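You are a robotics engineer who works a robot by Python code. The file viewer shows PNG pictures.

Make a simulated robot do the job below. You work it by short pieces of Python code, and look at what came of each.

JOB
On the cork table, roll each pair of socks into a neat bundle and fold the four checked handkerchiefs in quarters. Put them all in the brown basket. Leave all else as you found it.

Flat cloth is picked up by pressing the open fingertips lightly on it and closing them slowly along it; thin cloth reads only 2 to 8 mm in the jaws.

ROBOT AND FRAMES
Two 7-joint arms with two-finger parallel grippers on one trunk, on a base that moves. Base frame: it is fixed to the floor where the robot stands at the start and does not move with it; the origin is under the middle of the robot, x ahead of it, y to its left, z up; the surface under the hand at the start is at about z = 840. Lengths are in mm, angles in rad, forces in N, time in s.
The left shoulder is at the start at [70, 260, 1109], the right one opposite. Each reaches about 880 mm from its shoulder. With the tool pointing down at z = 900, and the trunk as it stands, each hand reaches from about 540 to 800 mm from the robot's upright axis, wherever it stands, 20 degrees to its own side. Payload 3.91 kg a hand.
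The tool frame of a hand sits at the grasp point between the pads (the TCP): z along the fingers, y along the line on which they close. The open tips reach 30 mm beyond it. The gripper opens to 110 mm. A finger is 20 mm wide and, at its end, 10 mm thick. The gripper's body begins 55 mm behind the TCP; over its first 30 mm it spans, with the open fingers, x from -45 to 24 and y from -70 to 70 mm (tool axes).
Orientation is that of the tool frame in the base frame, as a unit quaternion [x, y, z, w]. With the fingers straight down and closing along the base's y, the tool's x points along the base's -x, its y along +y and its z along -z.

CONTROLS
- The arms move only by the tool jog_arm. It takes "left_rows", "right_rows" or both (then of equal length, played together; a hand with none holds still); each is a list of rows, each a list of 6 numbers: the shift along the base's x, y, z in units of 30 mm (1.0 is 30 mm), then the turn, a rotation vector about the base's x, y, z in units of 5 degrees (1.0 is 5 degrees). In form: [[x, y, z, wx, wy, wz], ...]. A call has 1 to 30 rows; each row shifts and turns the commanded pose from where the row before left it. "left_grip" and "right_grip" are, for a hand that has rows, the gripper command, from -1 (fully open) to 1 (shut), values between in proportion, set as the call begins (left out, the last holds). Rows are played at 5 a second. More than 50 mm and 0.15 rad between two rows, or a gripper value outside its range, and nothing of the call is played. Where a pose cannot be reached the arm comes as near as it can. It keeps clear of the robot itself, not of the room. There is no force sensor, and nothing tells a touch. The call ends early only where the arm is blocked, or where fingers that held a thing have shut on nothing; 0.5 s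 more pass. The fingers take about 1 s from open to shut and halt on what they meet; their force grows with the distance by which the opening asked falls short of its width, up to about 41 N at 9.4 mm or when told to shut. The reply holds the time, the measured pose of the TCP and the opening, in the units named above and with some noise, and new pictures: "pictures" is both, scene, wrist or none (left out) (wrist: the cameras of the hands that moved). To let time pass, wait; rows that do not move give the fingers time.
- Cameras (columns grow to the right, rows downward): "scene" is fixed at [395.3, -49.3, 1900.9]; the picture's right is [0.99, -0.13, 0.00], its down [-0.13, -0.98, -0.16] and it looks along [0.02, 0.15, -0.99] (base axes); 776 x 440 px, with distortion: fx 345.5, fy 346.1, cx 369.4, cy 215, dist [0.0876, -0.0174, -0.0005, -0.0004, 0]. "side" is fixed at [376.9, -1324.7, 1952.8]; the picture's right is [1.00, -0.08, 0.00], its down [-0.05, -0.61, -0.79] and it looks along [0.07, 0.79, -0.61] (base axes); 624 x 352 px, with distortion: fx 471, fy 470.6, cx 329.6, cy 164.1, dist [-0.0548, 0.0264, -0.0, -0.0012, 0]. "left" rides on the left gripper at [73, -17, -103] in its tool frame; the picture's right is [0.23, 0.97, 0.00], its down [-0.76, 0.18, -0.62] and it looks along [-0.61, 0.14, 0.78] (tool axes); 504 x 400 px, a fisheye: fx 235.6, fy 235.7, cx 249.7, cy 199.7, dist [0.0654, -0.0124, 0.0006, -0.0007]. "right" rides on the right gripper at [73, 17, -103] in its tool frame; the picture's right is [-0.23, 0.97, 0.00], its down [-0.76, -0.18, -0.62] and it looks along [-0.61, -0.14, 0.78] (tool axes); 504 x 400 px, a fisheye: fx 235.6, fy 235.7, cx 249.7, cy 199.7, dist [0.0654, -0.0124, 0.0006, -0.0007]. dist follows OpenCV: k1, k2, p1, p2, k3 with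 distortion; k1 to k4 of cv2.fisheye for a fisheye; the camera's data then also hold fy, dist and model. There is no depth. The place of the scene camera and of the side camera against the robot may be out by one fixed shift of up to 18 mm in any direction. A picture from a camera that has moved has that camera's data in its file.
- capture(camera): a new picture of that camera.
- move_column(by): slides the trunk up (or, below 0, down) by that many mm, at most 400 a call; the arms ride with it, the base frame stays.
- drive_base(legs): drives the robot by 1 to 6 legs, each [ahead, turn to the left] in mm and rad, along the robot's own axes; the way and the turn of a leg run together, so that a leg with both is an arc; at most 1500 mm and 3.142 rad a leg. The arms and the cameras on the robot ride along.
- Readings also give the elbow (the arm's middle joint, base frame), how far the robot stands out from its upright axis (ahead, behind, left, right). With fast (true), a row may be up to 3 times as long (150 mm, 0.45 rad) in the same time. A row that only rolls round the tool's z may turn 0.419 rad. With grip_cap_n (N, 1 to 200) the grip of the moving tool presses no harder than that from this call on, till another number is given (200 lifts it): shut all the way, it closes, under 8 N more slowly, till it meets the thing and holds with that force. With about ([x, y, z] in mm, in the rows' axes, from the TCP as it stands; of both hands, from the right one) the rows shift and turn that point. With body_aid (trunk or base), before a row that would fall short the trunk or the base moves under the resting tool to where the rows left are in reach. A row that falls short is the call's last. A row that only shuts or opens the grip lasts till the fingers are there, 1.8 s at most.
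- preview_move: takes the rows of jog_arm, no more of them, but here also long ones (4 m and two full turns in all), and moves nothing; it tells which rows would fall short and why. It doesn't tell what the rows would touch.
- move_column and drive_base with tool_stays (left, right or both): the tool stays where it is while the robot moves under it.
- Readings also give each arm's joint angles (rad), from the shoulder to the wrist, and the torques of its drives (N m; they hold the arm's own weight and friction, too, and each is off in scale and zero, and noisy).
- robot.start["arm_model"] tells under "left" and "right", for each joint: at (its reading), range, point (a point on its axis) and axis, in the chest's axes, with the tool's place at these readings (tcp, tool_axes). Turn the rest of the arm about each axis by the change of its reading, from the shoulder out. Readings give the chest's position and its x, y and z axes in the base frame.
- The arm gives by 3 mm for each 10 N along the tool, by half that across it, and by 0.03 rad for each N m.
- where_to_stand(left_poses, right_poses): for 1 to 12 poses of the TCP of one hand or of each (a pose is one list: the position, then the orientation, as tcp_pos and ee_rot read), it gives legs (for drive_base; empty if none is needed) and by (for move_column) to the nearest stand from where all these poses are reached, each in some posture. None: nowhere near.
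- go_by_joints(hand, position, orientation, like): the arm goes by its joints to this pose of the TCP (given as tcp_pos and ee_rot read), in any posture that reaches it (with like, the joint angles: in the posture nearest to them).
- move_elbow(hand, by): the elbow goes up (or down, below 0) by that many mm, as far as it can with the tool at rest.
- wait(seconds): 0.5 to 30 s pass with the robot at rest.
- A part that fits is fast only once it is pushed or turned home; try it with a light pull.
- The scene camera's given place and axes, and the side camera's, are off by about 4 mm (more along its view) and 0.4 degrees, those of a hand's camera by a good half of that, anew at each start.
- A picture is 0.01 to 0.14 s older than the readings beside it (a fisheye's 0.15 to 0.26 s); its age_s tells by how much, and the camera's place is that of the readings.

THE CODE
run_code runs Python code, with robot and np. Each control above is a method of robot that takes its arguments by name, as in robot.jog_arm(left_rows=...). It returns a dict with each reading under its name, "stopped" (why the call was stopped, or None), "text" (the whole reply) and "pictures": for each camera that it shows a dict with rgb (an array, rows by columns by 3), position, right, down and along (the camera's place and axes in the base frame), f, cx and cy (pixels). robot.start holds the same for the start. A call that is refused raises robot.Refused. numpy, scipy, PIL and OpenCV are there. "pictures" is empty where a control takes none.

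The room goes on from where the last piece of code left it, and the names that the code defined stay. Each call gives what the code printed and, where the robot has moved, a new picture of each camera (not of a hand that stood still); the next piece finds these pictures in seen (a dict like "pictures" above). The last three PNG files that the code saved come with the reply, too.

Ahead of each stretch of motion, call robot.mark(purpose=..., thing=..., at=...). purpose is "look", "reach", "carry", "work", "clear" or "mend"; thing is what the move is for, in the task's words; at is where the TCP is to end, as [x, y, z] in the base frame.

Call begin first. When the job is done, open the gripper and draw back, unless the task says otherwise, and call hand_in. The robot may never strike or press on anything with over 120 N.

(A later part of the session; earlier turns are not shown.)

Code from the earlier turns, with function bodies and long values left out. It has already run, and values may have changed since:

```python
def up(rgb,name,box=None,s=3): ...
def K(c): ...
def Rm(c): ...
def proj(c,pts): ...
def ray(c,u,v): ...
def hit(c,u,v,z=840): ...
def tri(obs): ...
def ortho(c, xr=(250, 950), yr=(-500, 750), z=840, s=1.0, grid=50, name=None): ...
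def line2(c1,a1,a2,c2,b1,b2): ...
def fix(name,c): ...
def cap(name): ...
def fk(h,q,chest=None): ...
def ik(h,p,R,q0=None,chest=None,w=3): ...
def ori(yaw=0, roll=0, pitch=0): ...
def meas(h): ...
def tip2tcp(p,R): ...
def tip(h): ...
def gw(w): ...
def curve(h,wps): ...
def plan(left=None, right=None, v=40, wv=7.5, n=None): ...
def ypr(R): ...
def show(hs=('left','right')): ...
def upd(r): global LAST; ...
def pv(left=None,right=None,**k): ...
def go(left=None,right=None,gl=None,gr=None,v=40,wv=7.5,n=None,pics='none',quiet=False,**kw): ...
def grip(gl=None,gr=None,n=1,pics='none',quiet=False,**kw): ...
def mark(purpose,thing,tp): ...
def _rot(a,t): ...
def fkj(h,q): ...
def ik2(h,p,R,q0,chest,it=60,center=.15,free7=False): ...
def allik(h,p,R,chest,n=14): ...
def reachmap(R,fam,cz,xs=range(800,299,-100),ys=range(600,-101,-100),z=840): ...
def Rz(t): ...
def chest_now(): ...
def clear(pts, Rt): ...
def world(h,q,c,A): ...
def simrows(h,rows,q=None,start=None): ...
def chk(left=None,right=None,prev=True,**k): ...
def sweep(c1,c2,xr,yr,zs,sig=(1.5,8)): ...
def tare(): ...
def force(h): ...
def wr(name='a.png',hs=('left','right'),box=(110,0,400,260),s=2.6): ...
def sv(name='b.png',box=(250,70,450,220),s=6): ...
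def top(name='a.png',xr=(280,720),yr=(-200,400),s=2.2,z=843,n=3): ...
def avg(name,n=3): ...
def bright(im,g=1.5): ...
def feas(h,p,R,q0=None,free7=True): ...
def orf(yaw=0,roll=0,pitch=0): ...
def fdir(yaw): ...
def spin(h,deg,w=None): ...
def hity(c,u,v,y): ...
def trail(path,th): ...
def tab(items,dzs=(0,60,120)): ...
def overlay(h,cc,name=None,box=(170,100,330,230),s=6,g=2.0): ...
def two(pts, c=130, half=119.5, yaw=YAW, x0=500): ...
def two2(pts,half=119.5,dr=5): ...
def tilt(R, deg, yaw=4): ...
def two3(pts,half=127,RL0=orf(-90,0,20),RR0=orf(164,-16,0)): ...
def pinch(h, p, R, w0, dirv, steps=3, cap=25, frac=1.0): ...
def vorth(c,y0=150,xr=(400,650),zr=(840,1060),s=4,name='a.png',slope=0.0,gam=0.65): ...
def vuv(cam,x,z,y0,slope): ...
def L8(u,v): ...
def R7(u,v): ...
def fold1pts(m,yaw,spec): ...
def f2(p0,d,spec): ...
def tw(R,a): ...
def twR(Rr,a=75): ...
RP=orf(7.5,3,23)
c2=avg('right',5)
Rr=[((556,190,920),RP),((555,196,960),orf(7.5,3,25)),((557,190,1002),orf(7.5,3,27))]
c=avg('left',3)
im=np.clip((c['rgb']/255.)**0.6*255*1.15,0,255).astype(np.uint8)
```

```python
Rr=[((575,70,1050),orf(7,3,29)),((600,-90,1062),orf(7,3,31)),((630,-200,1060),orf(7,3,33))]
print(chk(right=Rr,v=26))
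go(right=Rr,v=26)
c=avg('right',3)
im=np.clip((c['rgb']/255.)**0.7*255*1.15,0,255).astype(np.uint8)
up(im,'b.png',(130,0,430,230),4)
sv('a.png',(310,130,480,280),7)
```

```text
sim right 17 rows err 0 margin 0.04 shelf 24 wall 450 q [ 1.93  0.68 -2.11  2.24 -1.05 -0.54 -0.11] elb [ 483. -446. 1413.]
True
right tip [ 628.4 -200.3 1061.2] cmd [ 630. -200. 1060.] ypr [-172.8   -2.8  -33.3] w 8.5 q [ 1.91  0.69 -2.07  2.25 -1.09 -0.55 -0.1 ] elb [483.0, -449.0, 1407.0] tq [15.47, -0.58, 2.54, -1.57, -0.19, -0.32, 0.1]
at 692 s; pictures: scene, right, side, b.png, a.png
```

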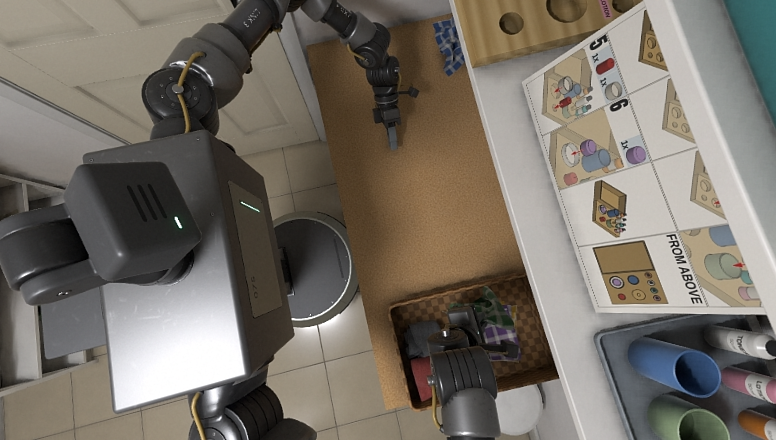

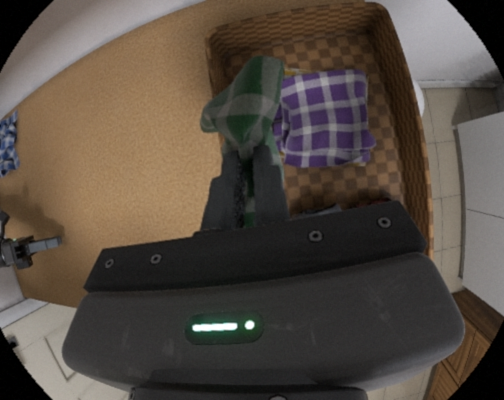

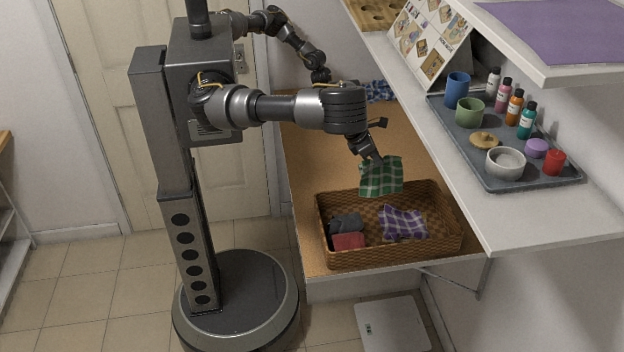

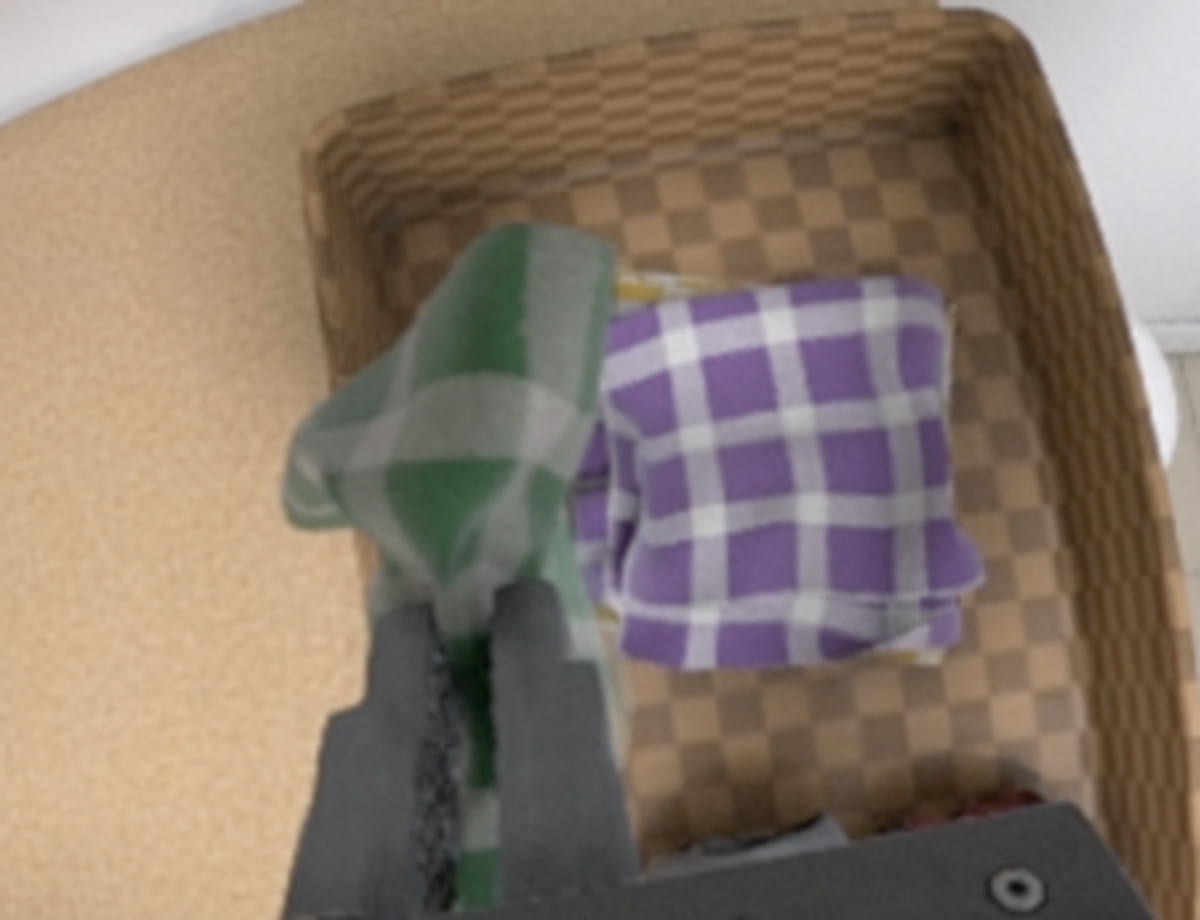

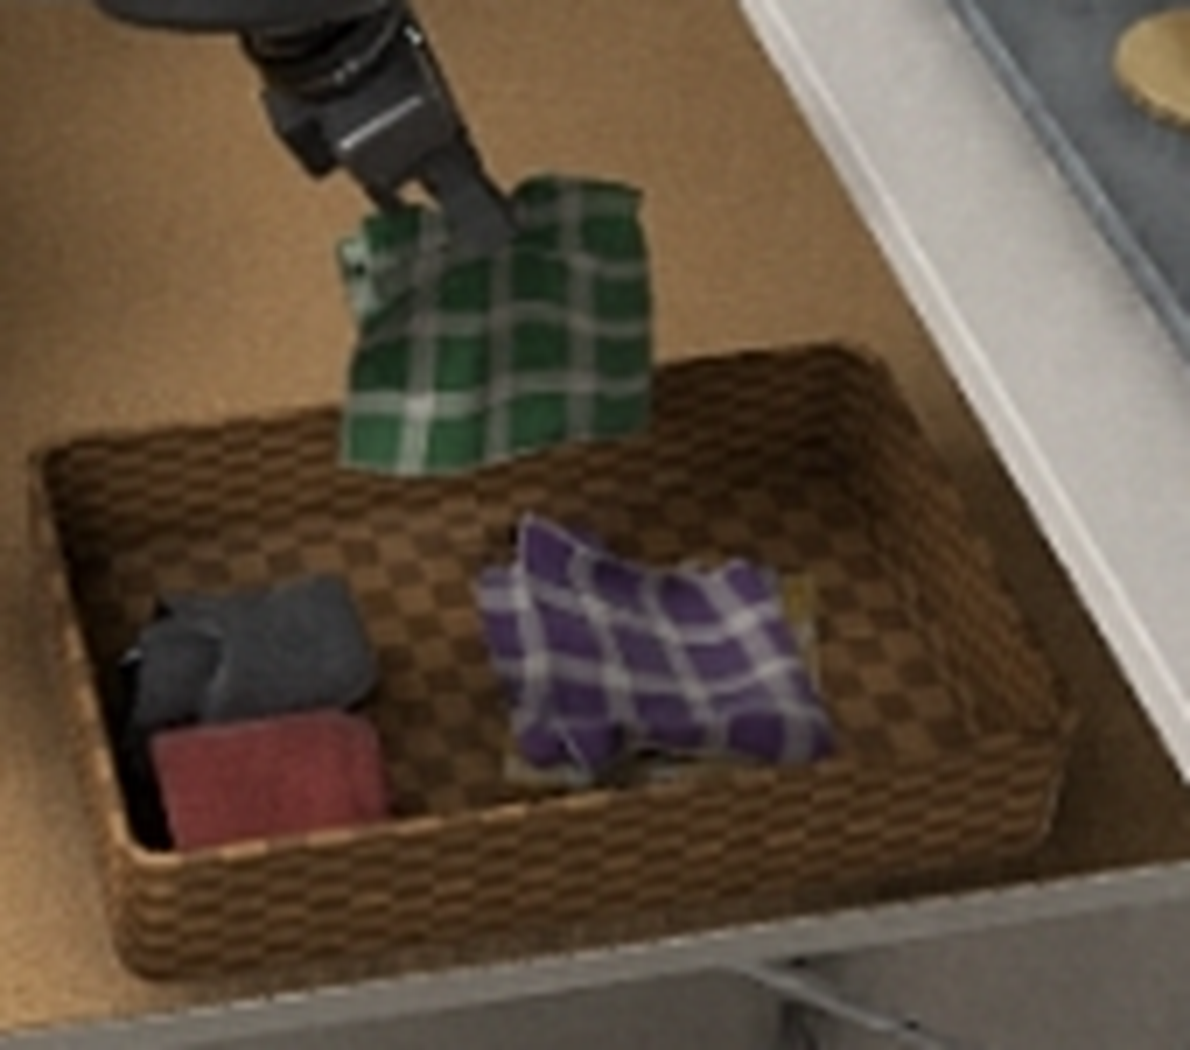

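```python
cs=avg('side',3);cr=avg('right',3)
def S(u,v): return (cs,310+u/7,130+v/7)
def Rr_(u,v): return (cr,130+u/4,v/4)
for nm,a,b in [('raised corner',S(527,515),Rr_(610,603)),('far left',S(745,562),Rr_(612,325)),('far right',S(828,748),Rr_(935,295)),('near right top',S(578,770),Rr_(985,578)),('mid cross',S(672,665),Rr_(812,508)),('cross2',S(738,688),Rr_(797,420))]:
    print(nm,tri([a,b]))
vorth(cs,-200,(520,760),(880,1110),4.5,'a.png',slope=0.0)
ortho(cr,(560,860),(-430,-120),875,3.3,grid=20,name='b.png')
print(tip('right'))
```

```text
raised corner (array([ 652.1, -218.2,  900.4]), [2.5, 2.5])
far left (array([ 759.5, -226. ,  867.7]), [1.7, 1.7])
far right (array([ 767.4, -349.6,  868.4]), [3.2, 3.2])
near right top (array([ 655.1, -354.8,  871.9]), [0.1, 0.1])
mid cross (array([ 696.6, -294.3,  870.8]), [13.9, 13.9])
cross2 (array([ 732.4, -294.6,  851.8]), [11.4, 11.4])
[ 628.37470838 -200.34212927 1061.24475929]
at 692 s; pictures: a.png, b.png
```

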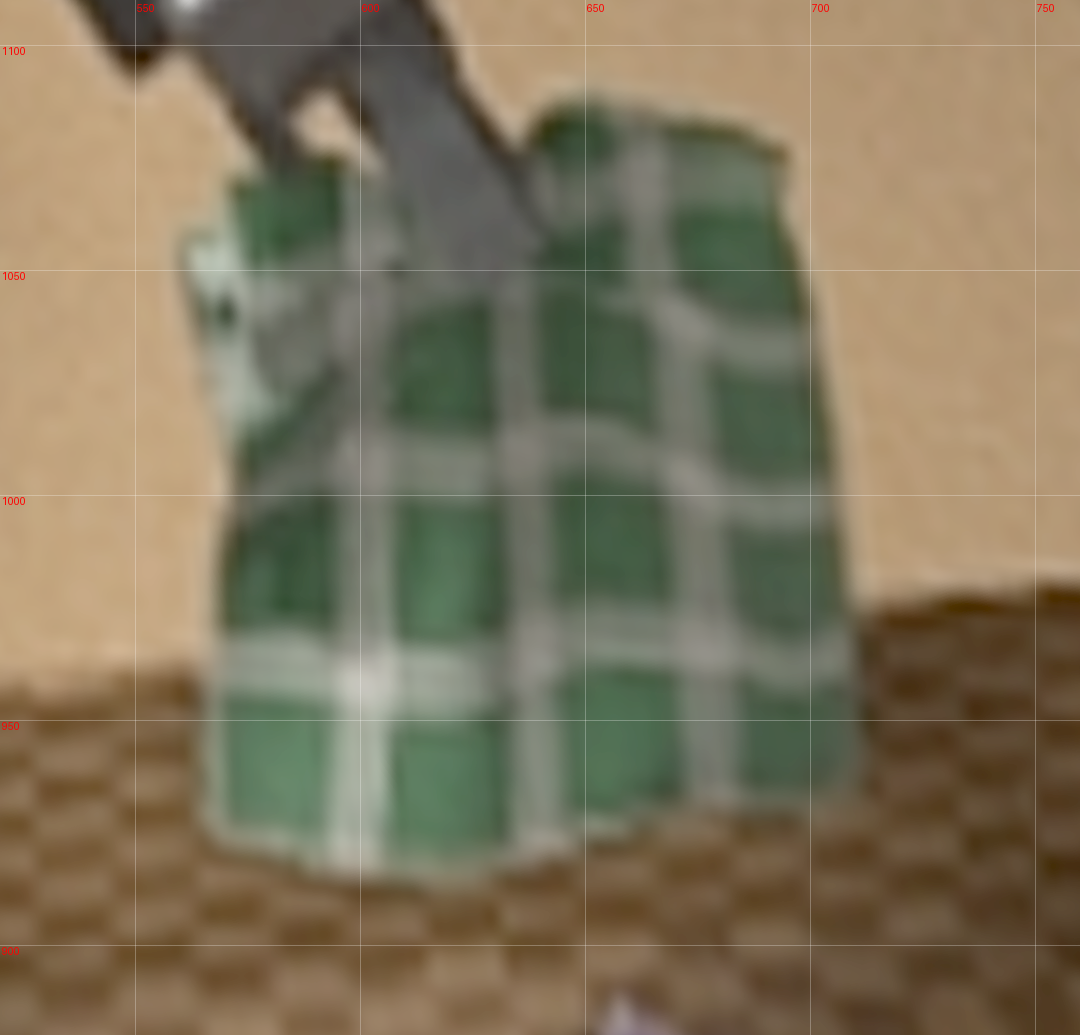

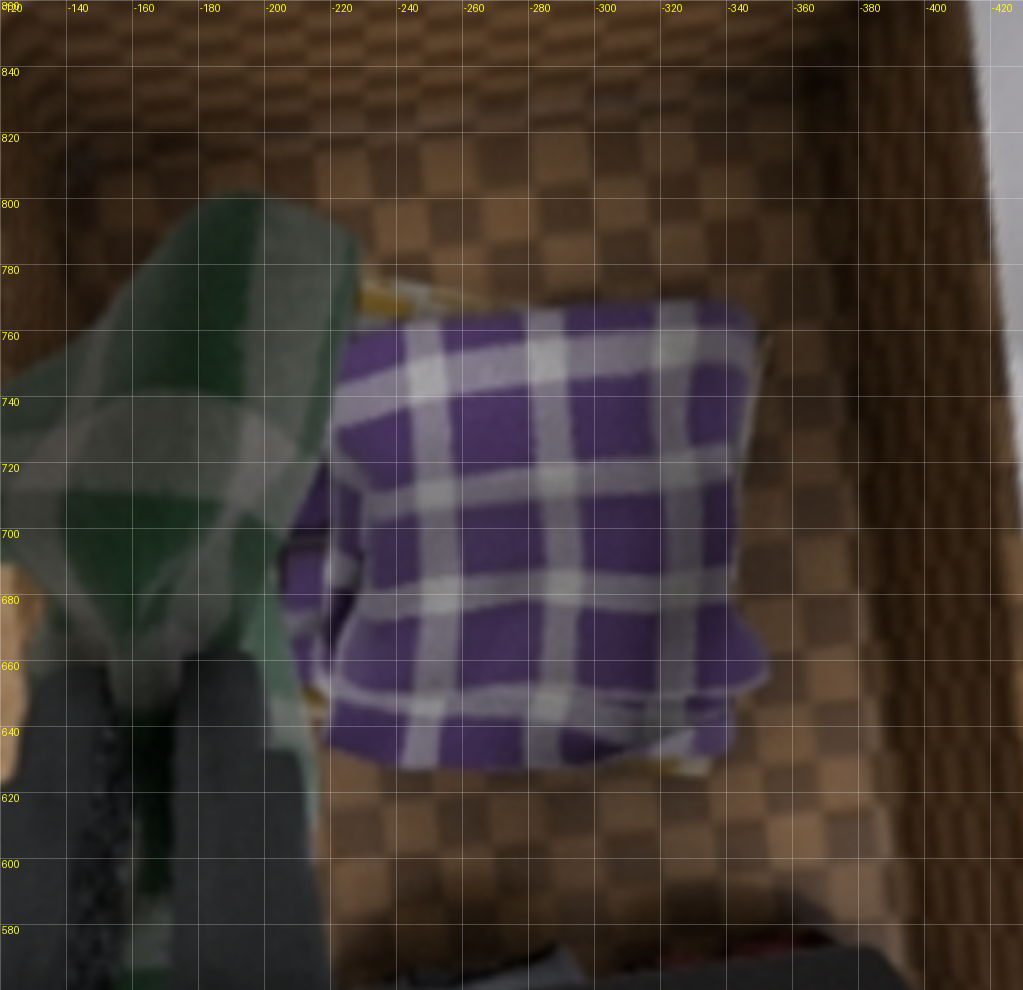

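```python
A=[((662,-290,1034),orf(6,2,33)),((686,-350,1014),orf(5,1,33)),((691,-361,1001),orf(5,0,32))]
B=[((693,-345,990),orf(5,-1,31)),((694,-306,968),orf(5,-2,30)),((695,-268,932),orf(5,-3,28))]
C=[((695,-241,898),orf(5,-4,25)),((695,-233,885),orf(5,-4,24))]
ok=chk(right=A+B+C,v=20)
print(ok)
if ok:
    go(right=A,v=20)
    sv('a.png',(330,150,480,280),8)
```

```text
sim right 19 rows err 0 margin 0.28 shelf 24 wall 843 q [ 1.48  0.61 -2.04  1.66 -0.9  -0.51 -0.58] elb [ 507. -419. 1277.]
True
right tip [ 689.3 -360.8 1003. ] cmd [ 691. -361. 1001.] ypr [-1.747e+02  1.000e-01 -3.200e+01] w 8.5 q [ 1.78  1.05 -2.12  1.92 -0.79 -0.43 -0.82] elb [406.0, -553.0, 1349.0] tq [14.23, -1.36, 3.55, -0.39, 0.33, -0.16, 0.09]
at 695 s; pictures: scene, right, side, a.png
```

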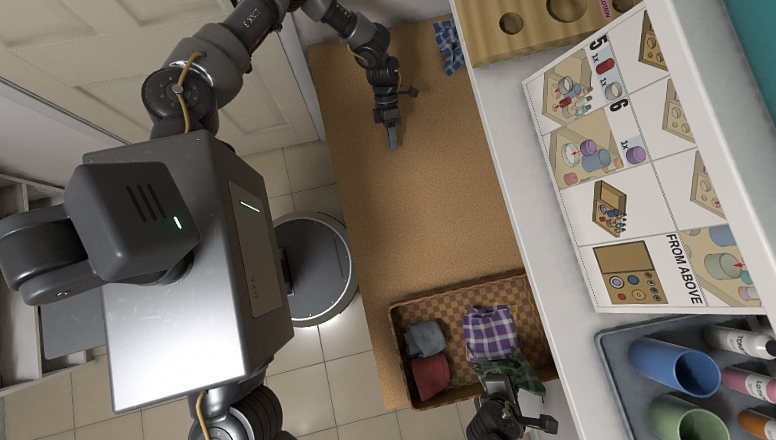

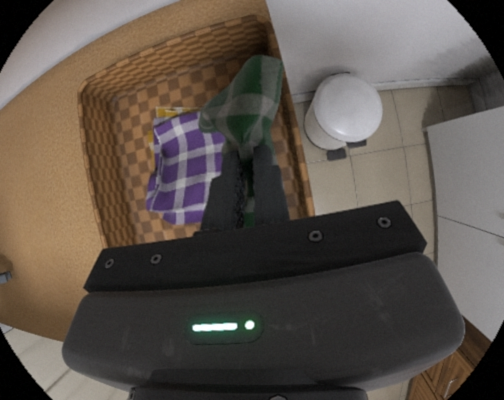

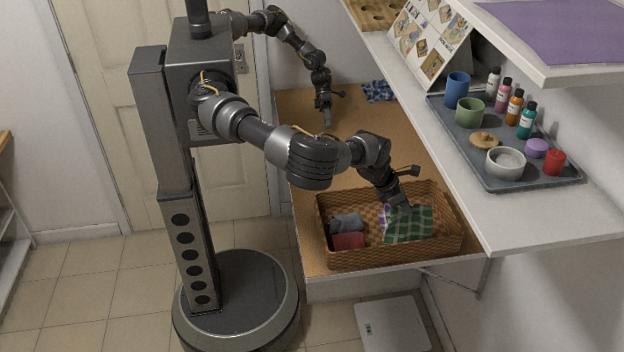

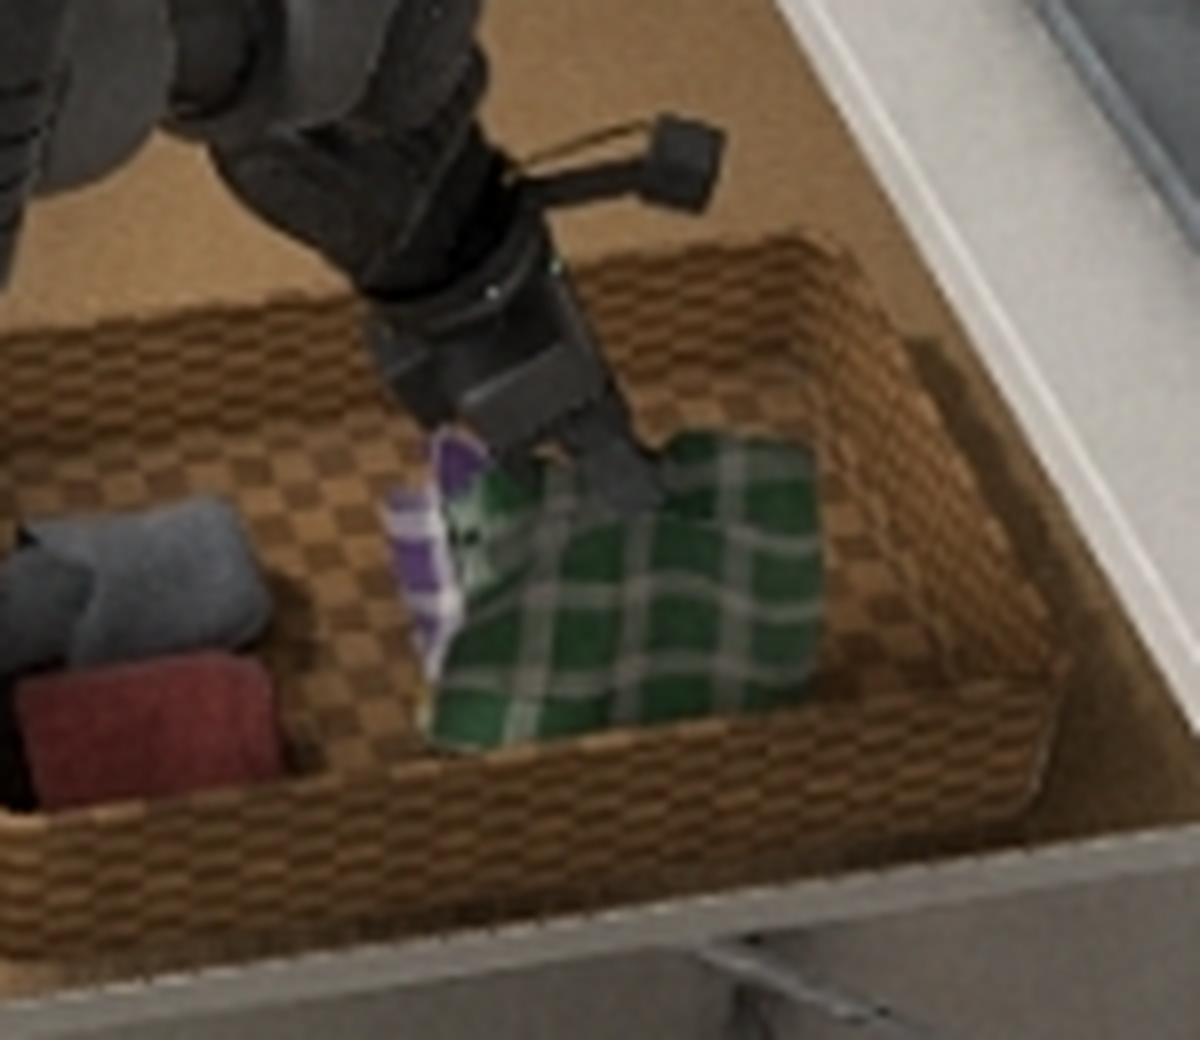

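```python
go(right=B,v=16)
sv('a.png',(330,150,480,280),8)
cs=avg('scene',3);up(cs['rgb'],'b.png',(430,270,570,420),7)
c=avg('right',3)
im=np.clip((c['rgb']/255.)**0.7*255*1.15,0,255).astype(np.uint8)
up(im,'c.png',(100,0,430,260),3.6)
```

```text
right tip [ 693.5 -268.4  933.7] cmd [ 695. -268.  932.] ypr [-174.6    3.1  -28.4] w 8.5 q [ 1.63  0.73 -2.13  1.82 -0.83 -0.53 -0.59] elb [487.0, -462.0, 1320.0] tq [16.68, 0.57, 3.48, -1.06, 0.18, -0.21, 0.03]
at 697 s; pictures: scene, right, side, a.png, b.png, c.png
```

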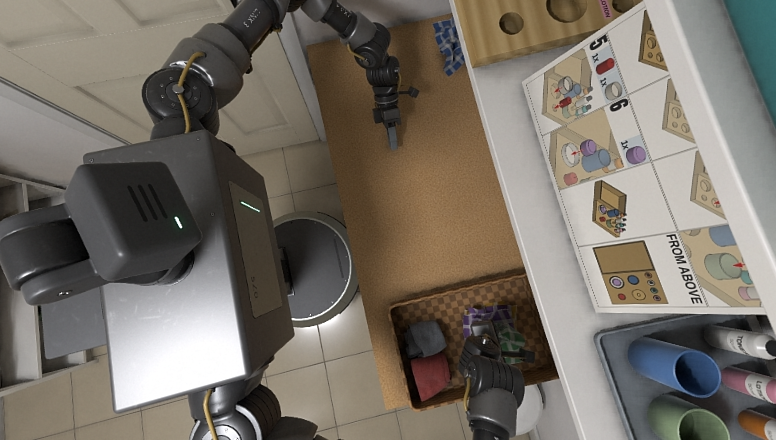

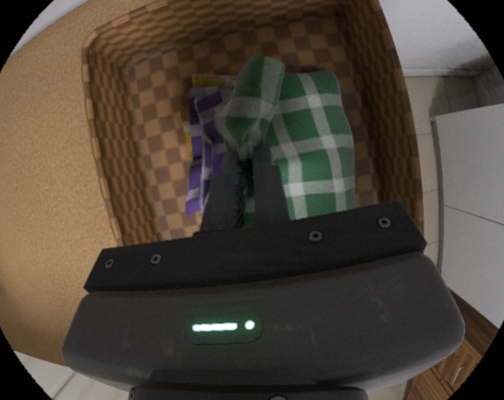

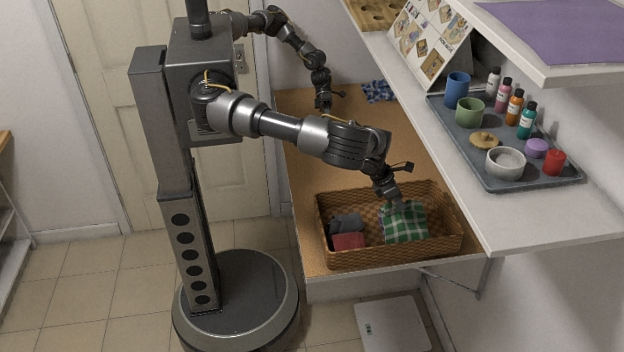

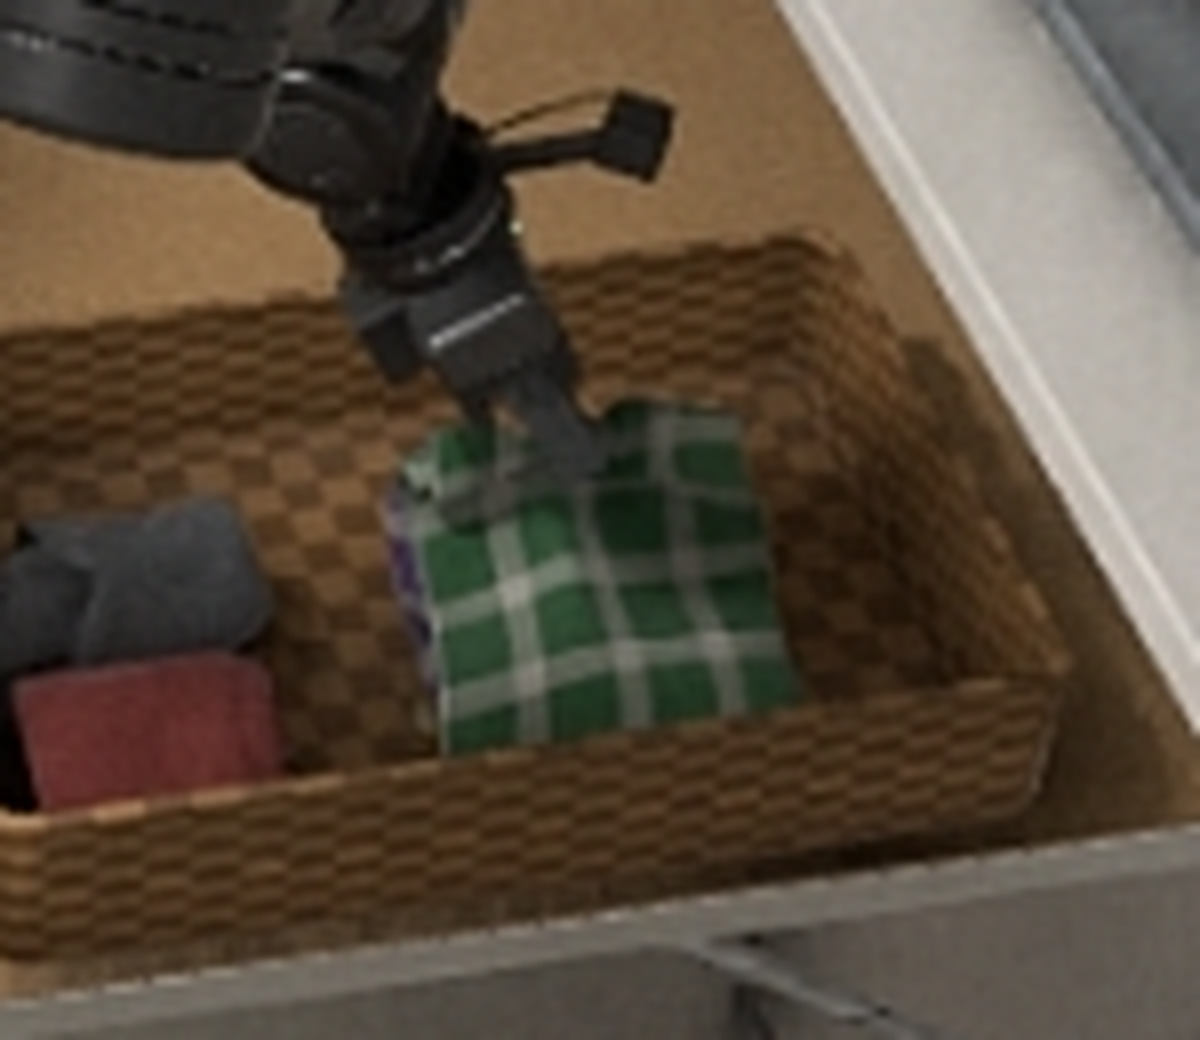

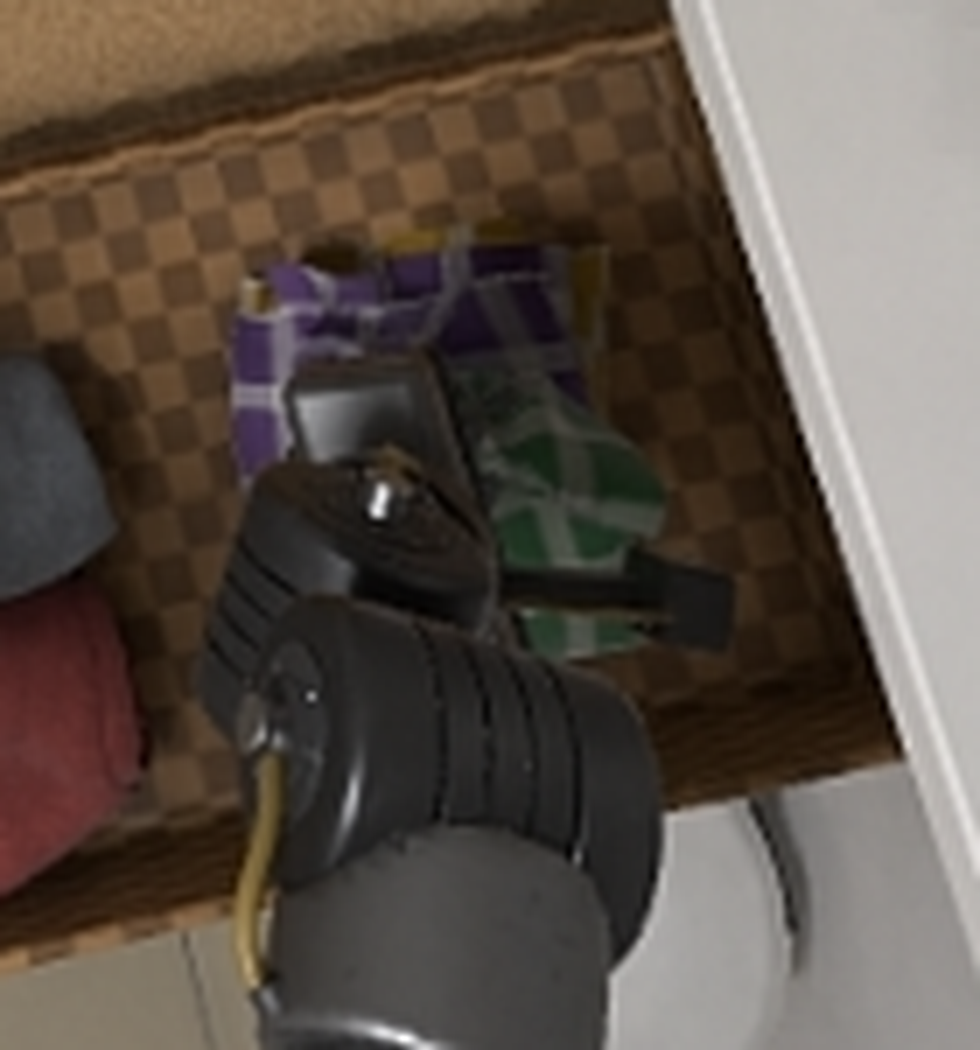

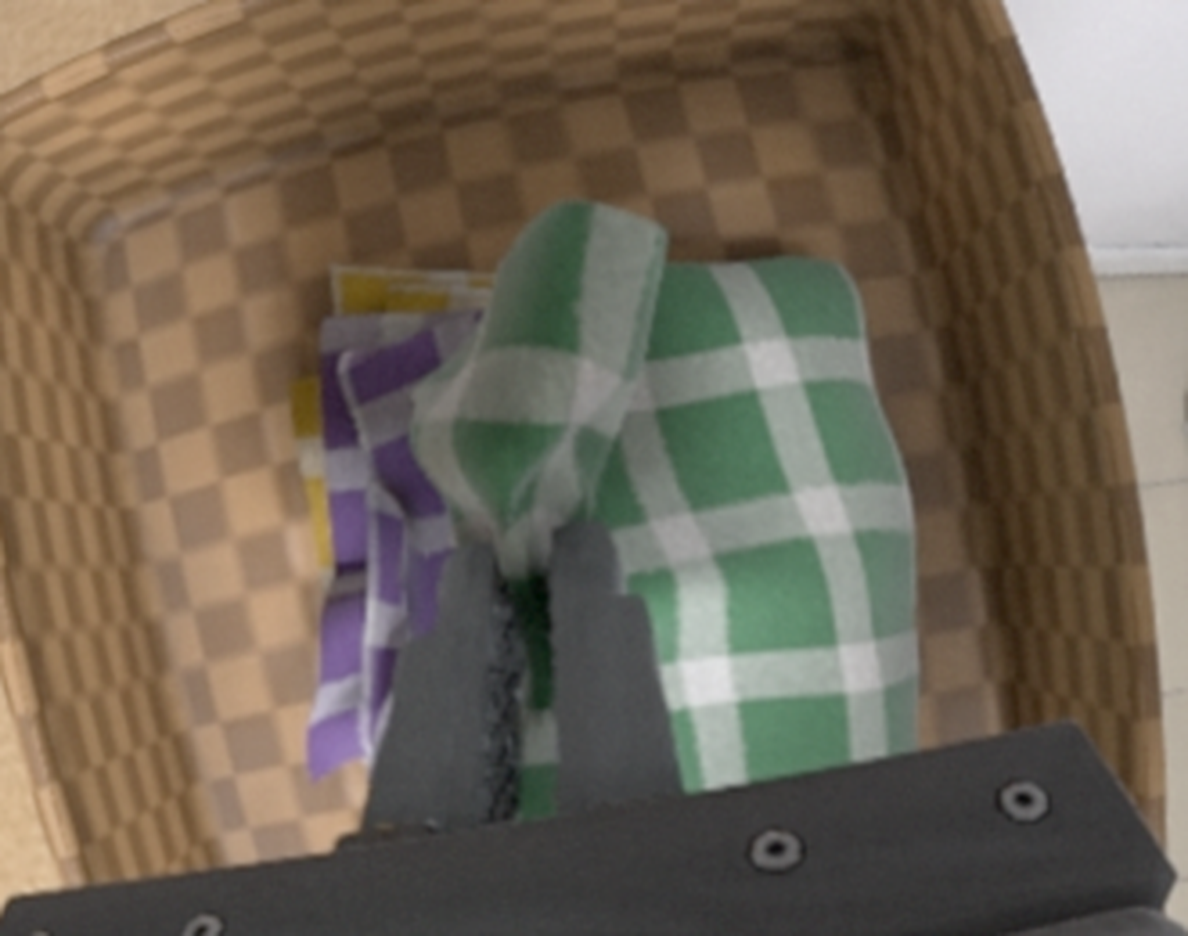

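```python
C=[((696,-240,902),orf(5,-4,25)),((696,-229,886),orf(5,-4,24))]
go(right=C,v=13)
sv('a.png',(330,150,480,280),8)
c=avg('right',3)
im=np.clip((c['rgb']/255.)**0.7*255*1.15,0,255).astype(np.uint8)
up(im,'c.png',(100,0,430,260),3.6)
ortho(c,(600,820),(-400,-150),885,4,grid=20,name='b.png')
```

```text
right tip [ 694.6 -229.3  887.9] cmd [ 696. -229.  886.] ypr [-174.6    3.7  -24. ] w 8.5 q [ 1.53  0.58 -2.12  1.67 -0.85 -0.48 -0.55] elb [512.0, -412.0, 1291.0] tq [17.5, 1.58, 3.05, -0.5, 0.08, -0.17, 0.01]
at 699 s; pictures: scene, right, side, a.png, c.png, b.png
```

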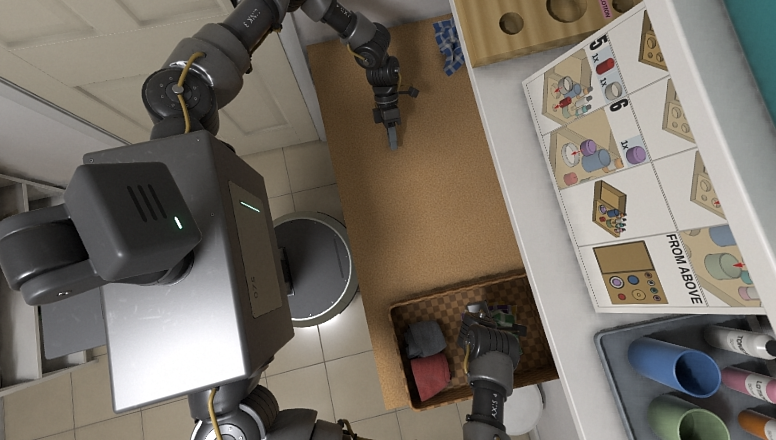

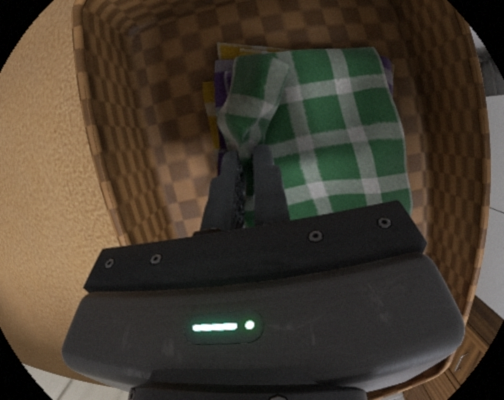

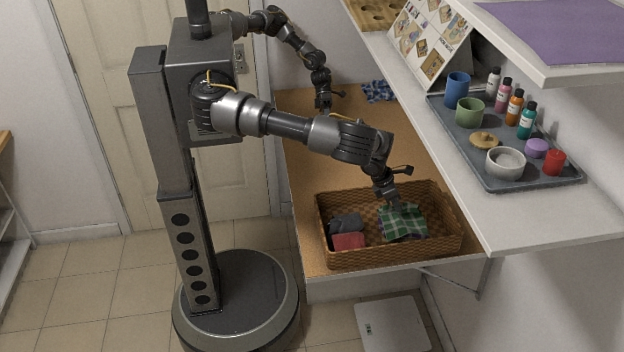

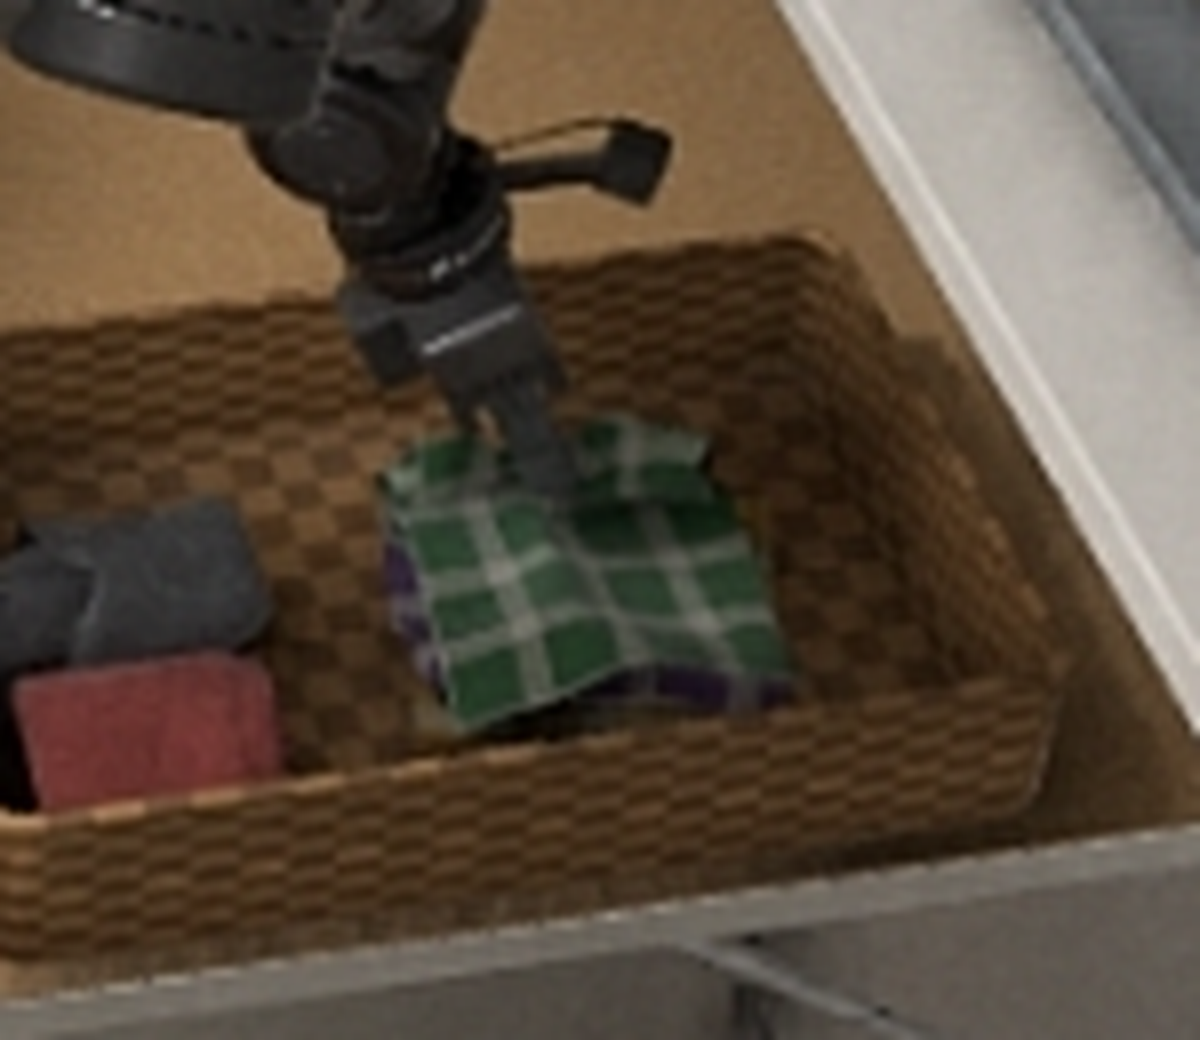

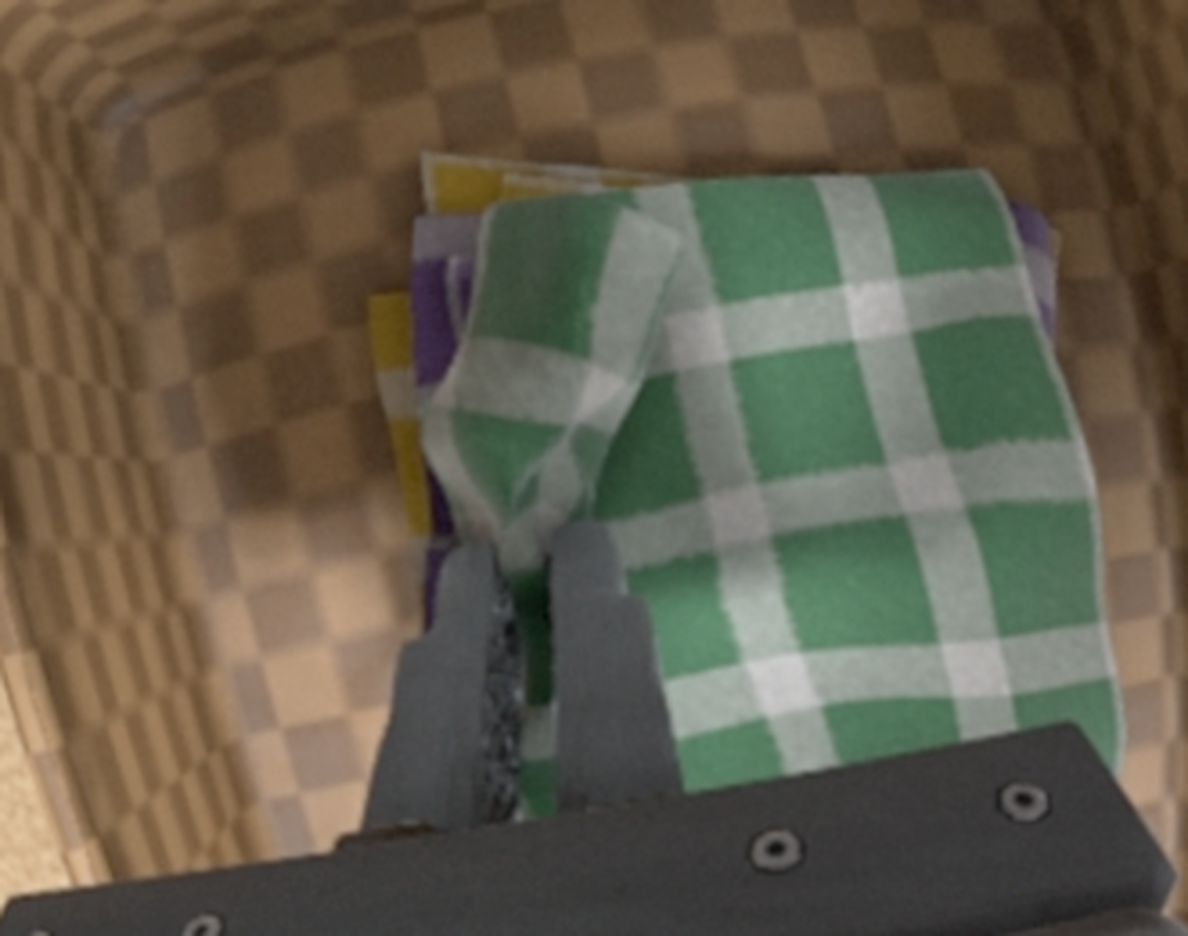

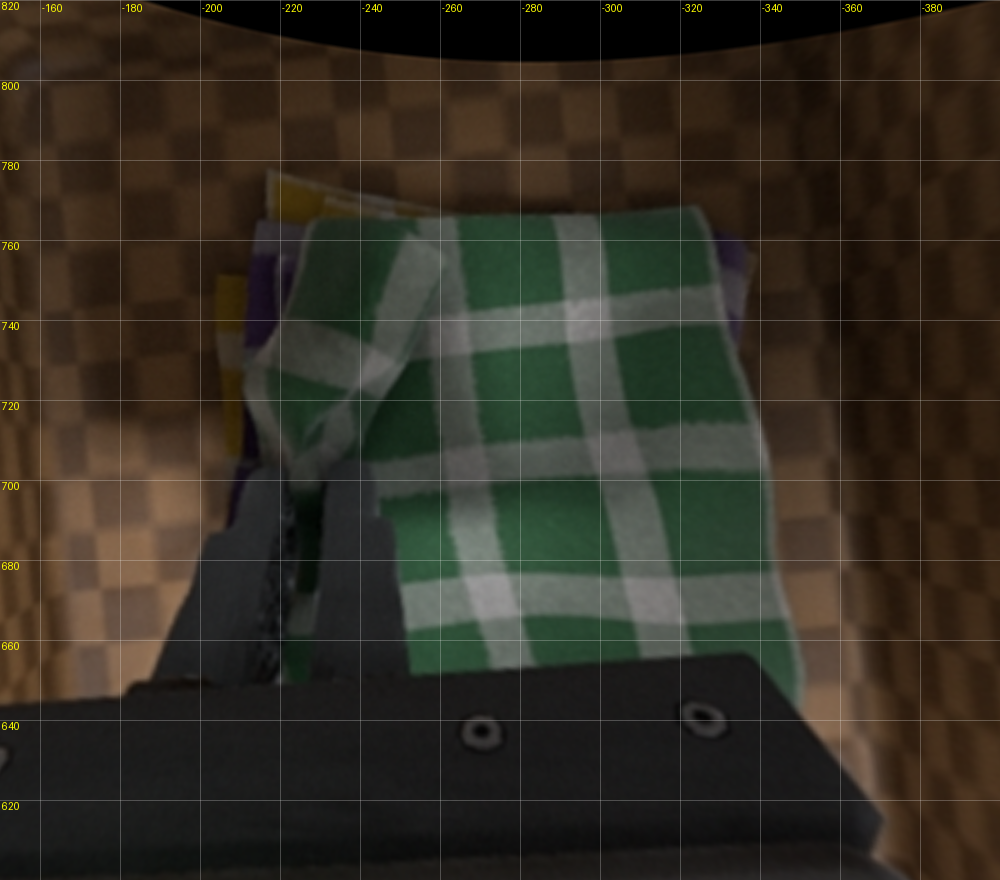

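```python
RE=orf(5,-4,24)
mark('clear','green handkerchief',(670,-190,960))
grip(gr=22,quiet=True,grip_cap_n=25)
Rr=[((701,-216,892),RE),((707,-199,899),RE),((706,-190,915),orf(5,-3,25))]
print(chk(right=Rr,v=12))
go(right=Rr,v=12)
sv('a.png',(330,150,480,280),8)
c=avg('right',3)
im=np.clip((c['rgb']/255.)**0.7*255*1.15,0,255).astype(np.uint8)
up(im,'c.png',(130,0,460,260),3.6)
```

```text
sim right 6 rows err 0 margin 0.46 shelf 26 wall 817 q [ 1.55  0.51 -2.04  1.66 -0.95 -0.47 -0.47] elb [ 523. -386. 1299.]
True
right tip [ 704.1 -190.5  917. ] cmd [ 706. -190.  915.] ypr [-174.7    3.1  -25.2] w 22.5 q [ 1.58  0.51 -2.09  1.68 -0.92 -0.47 -0.45] elb [523.0, -385.0, 1308.0] tq [18.17, 1.19, 3.23, -1.14, -0.07, -0.16, 0.02]
at 706 s; pictures: scene, right, side, a.png, c.png
```

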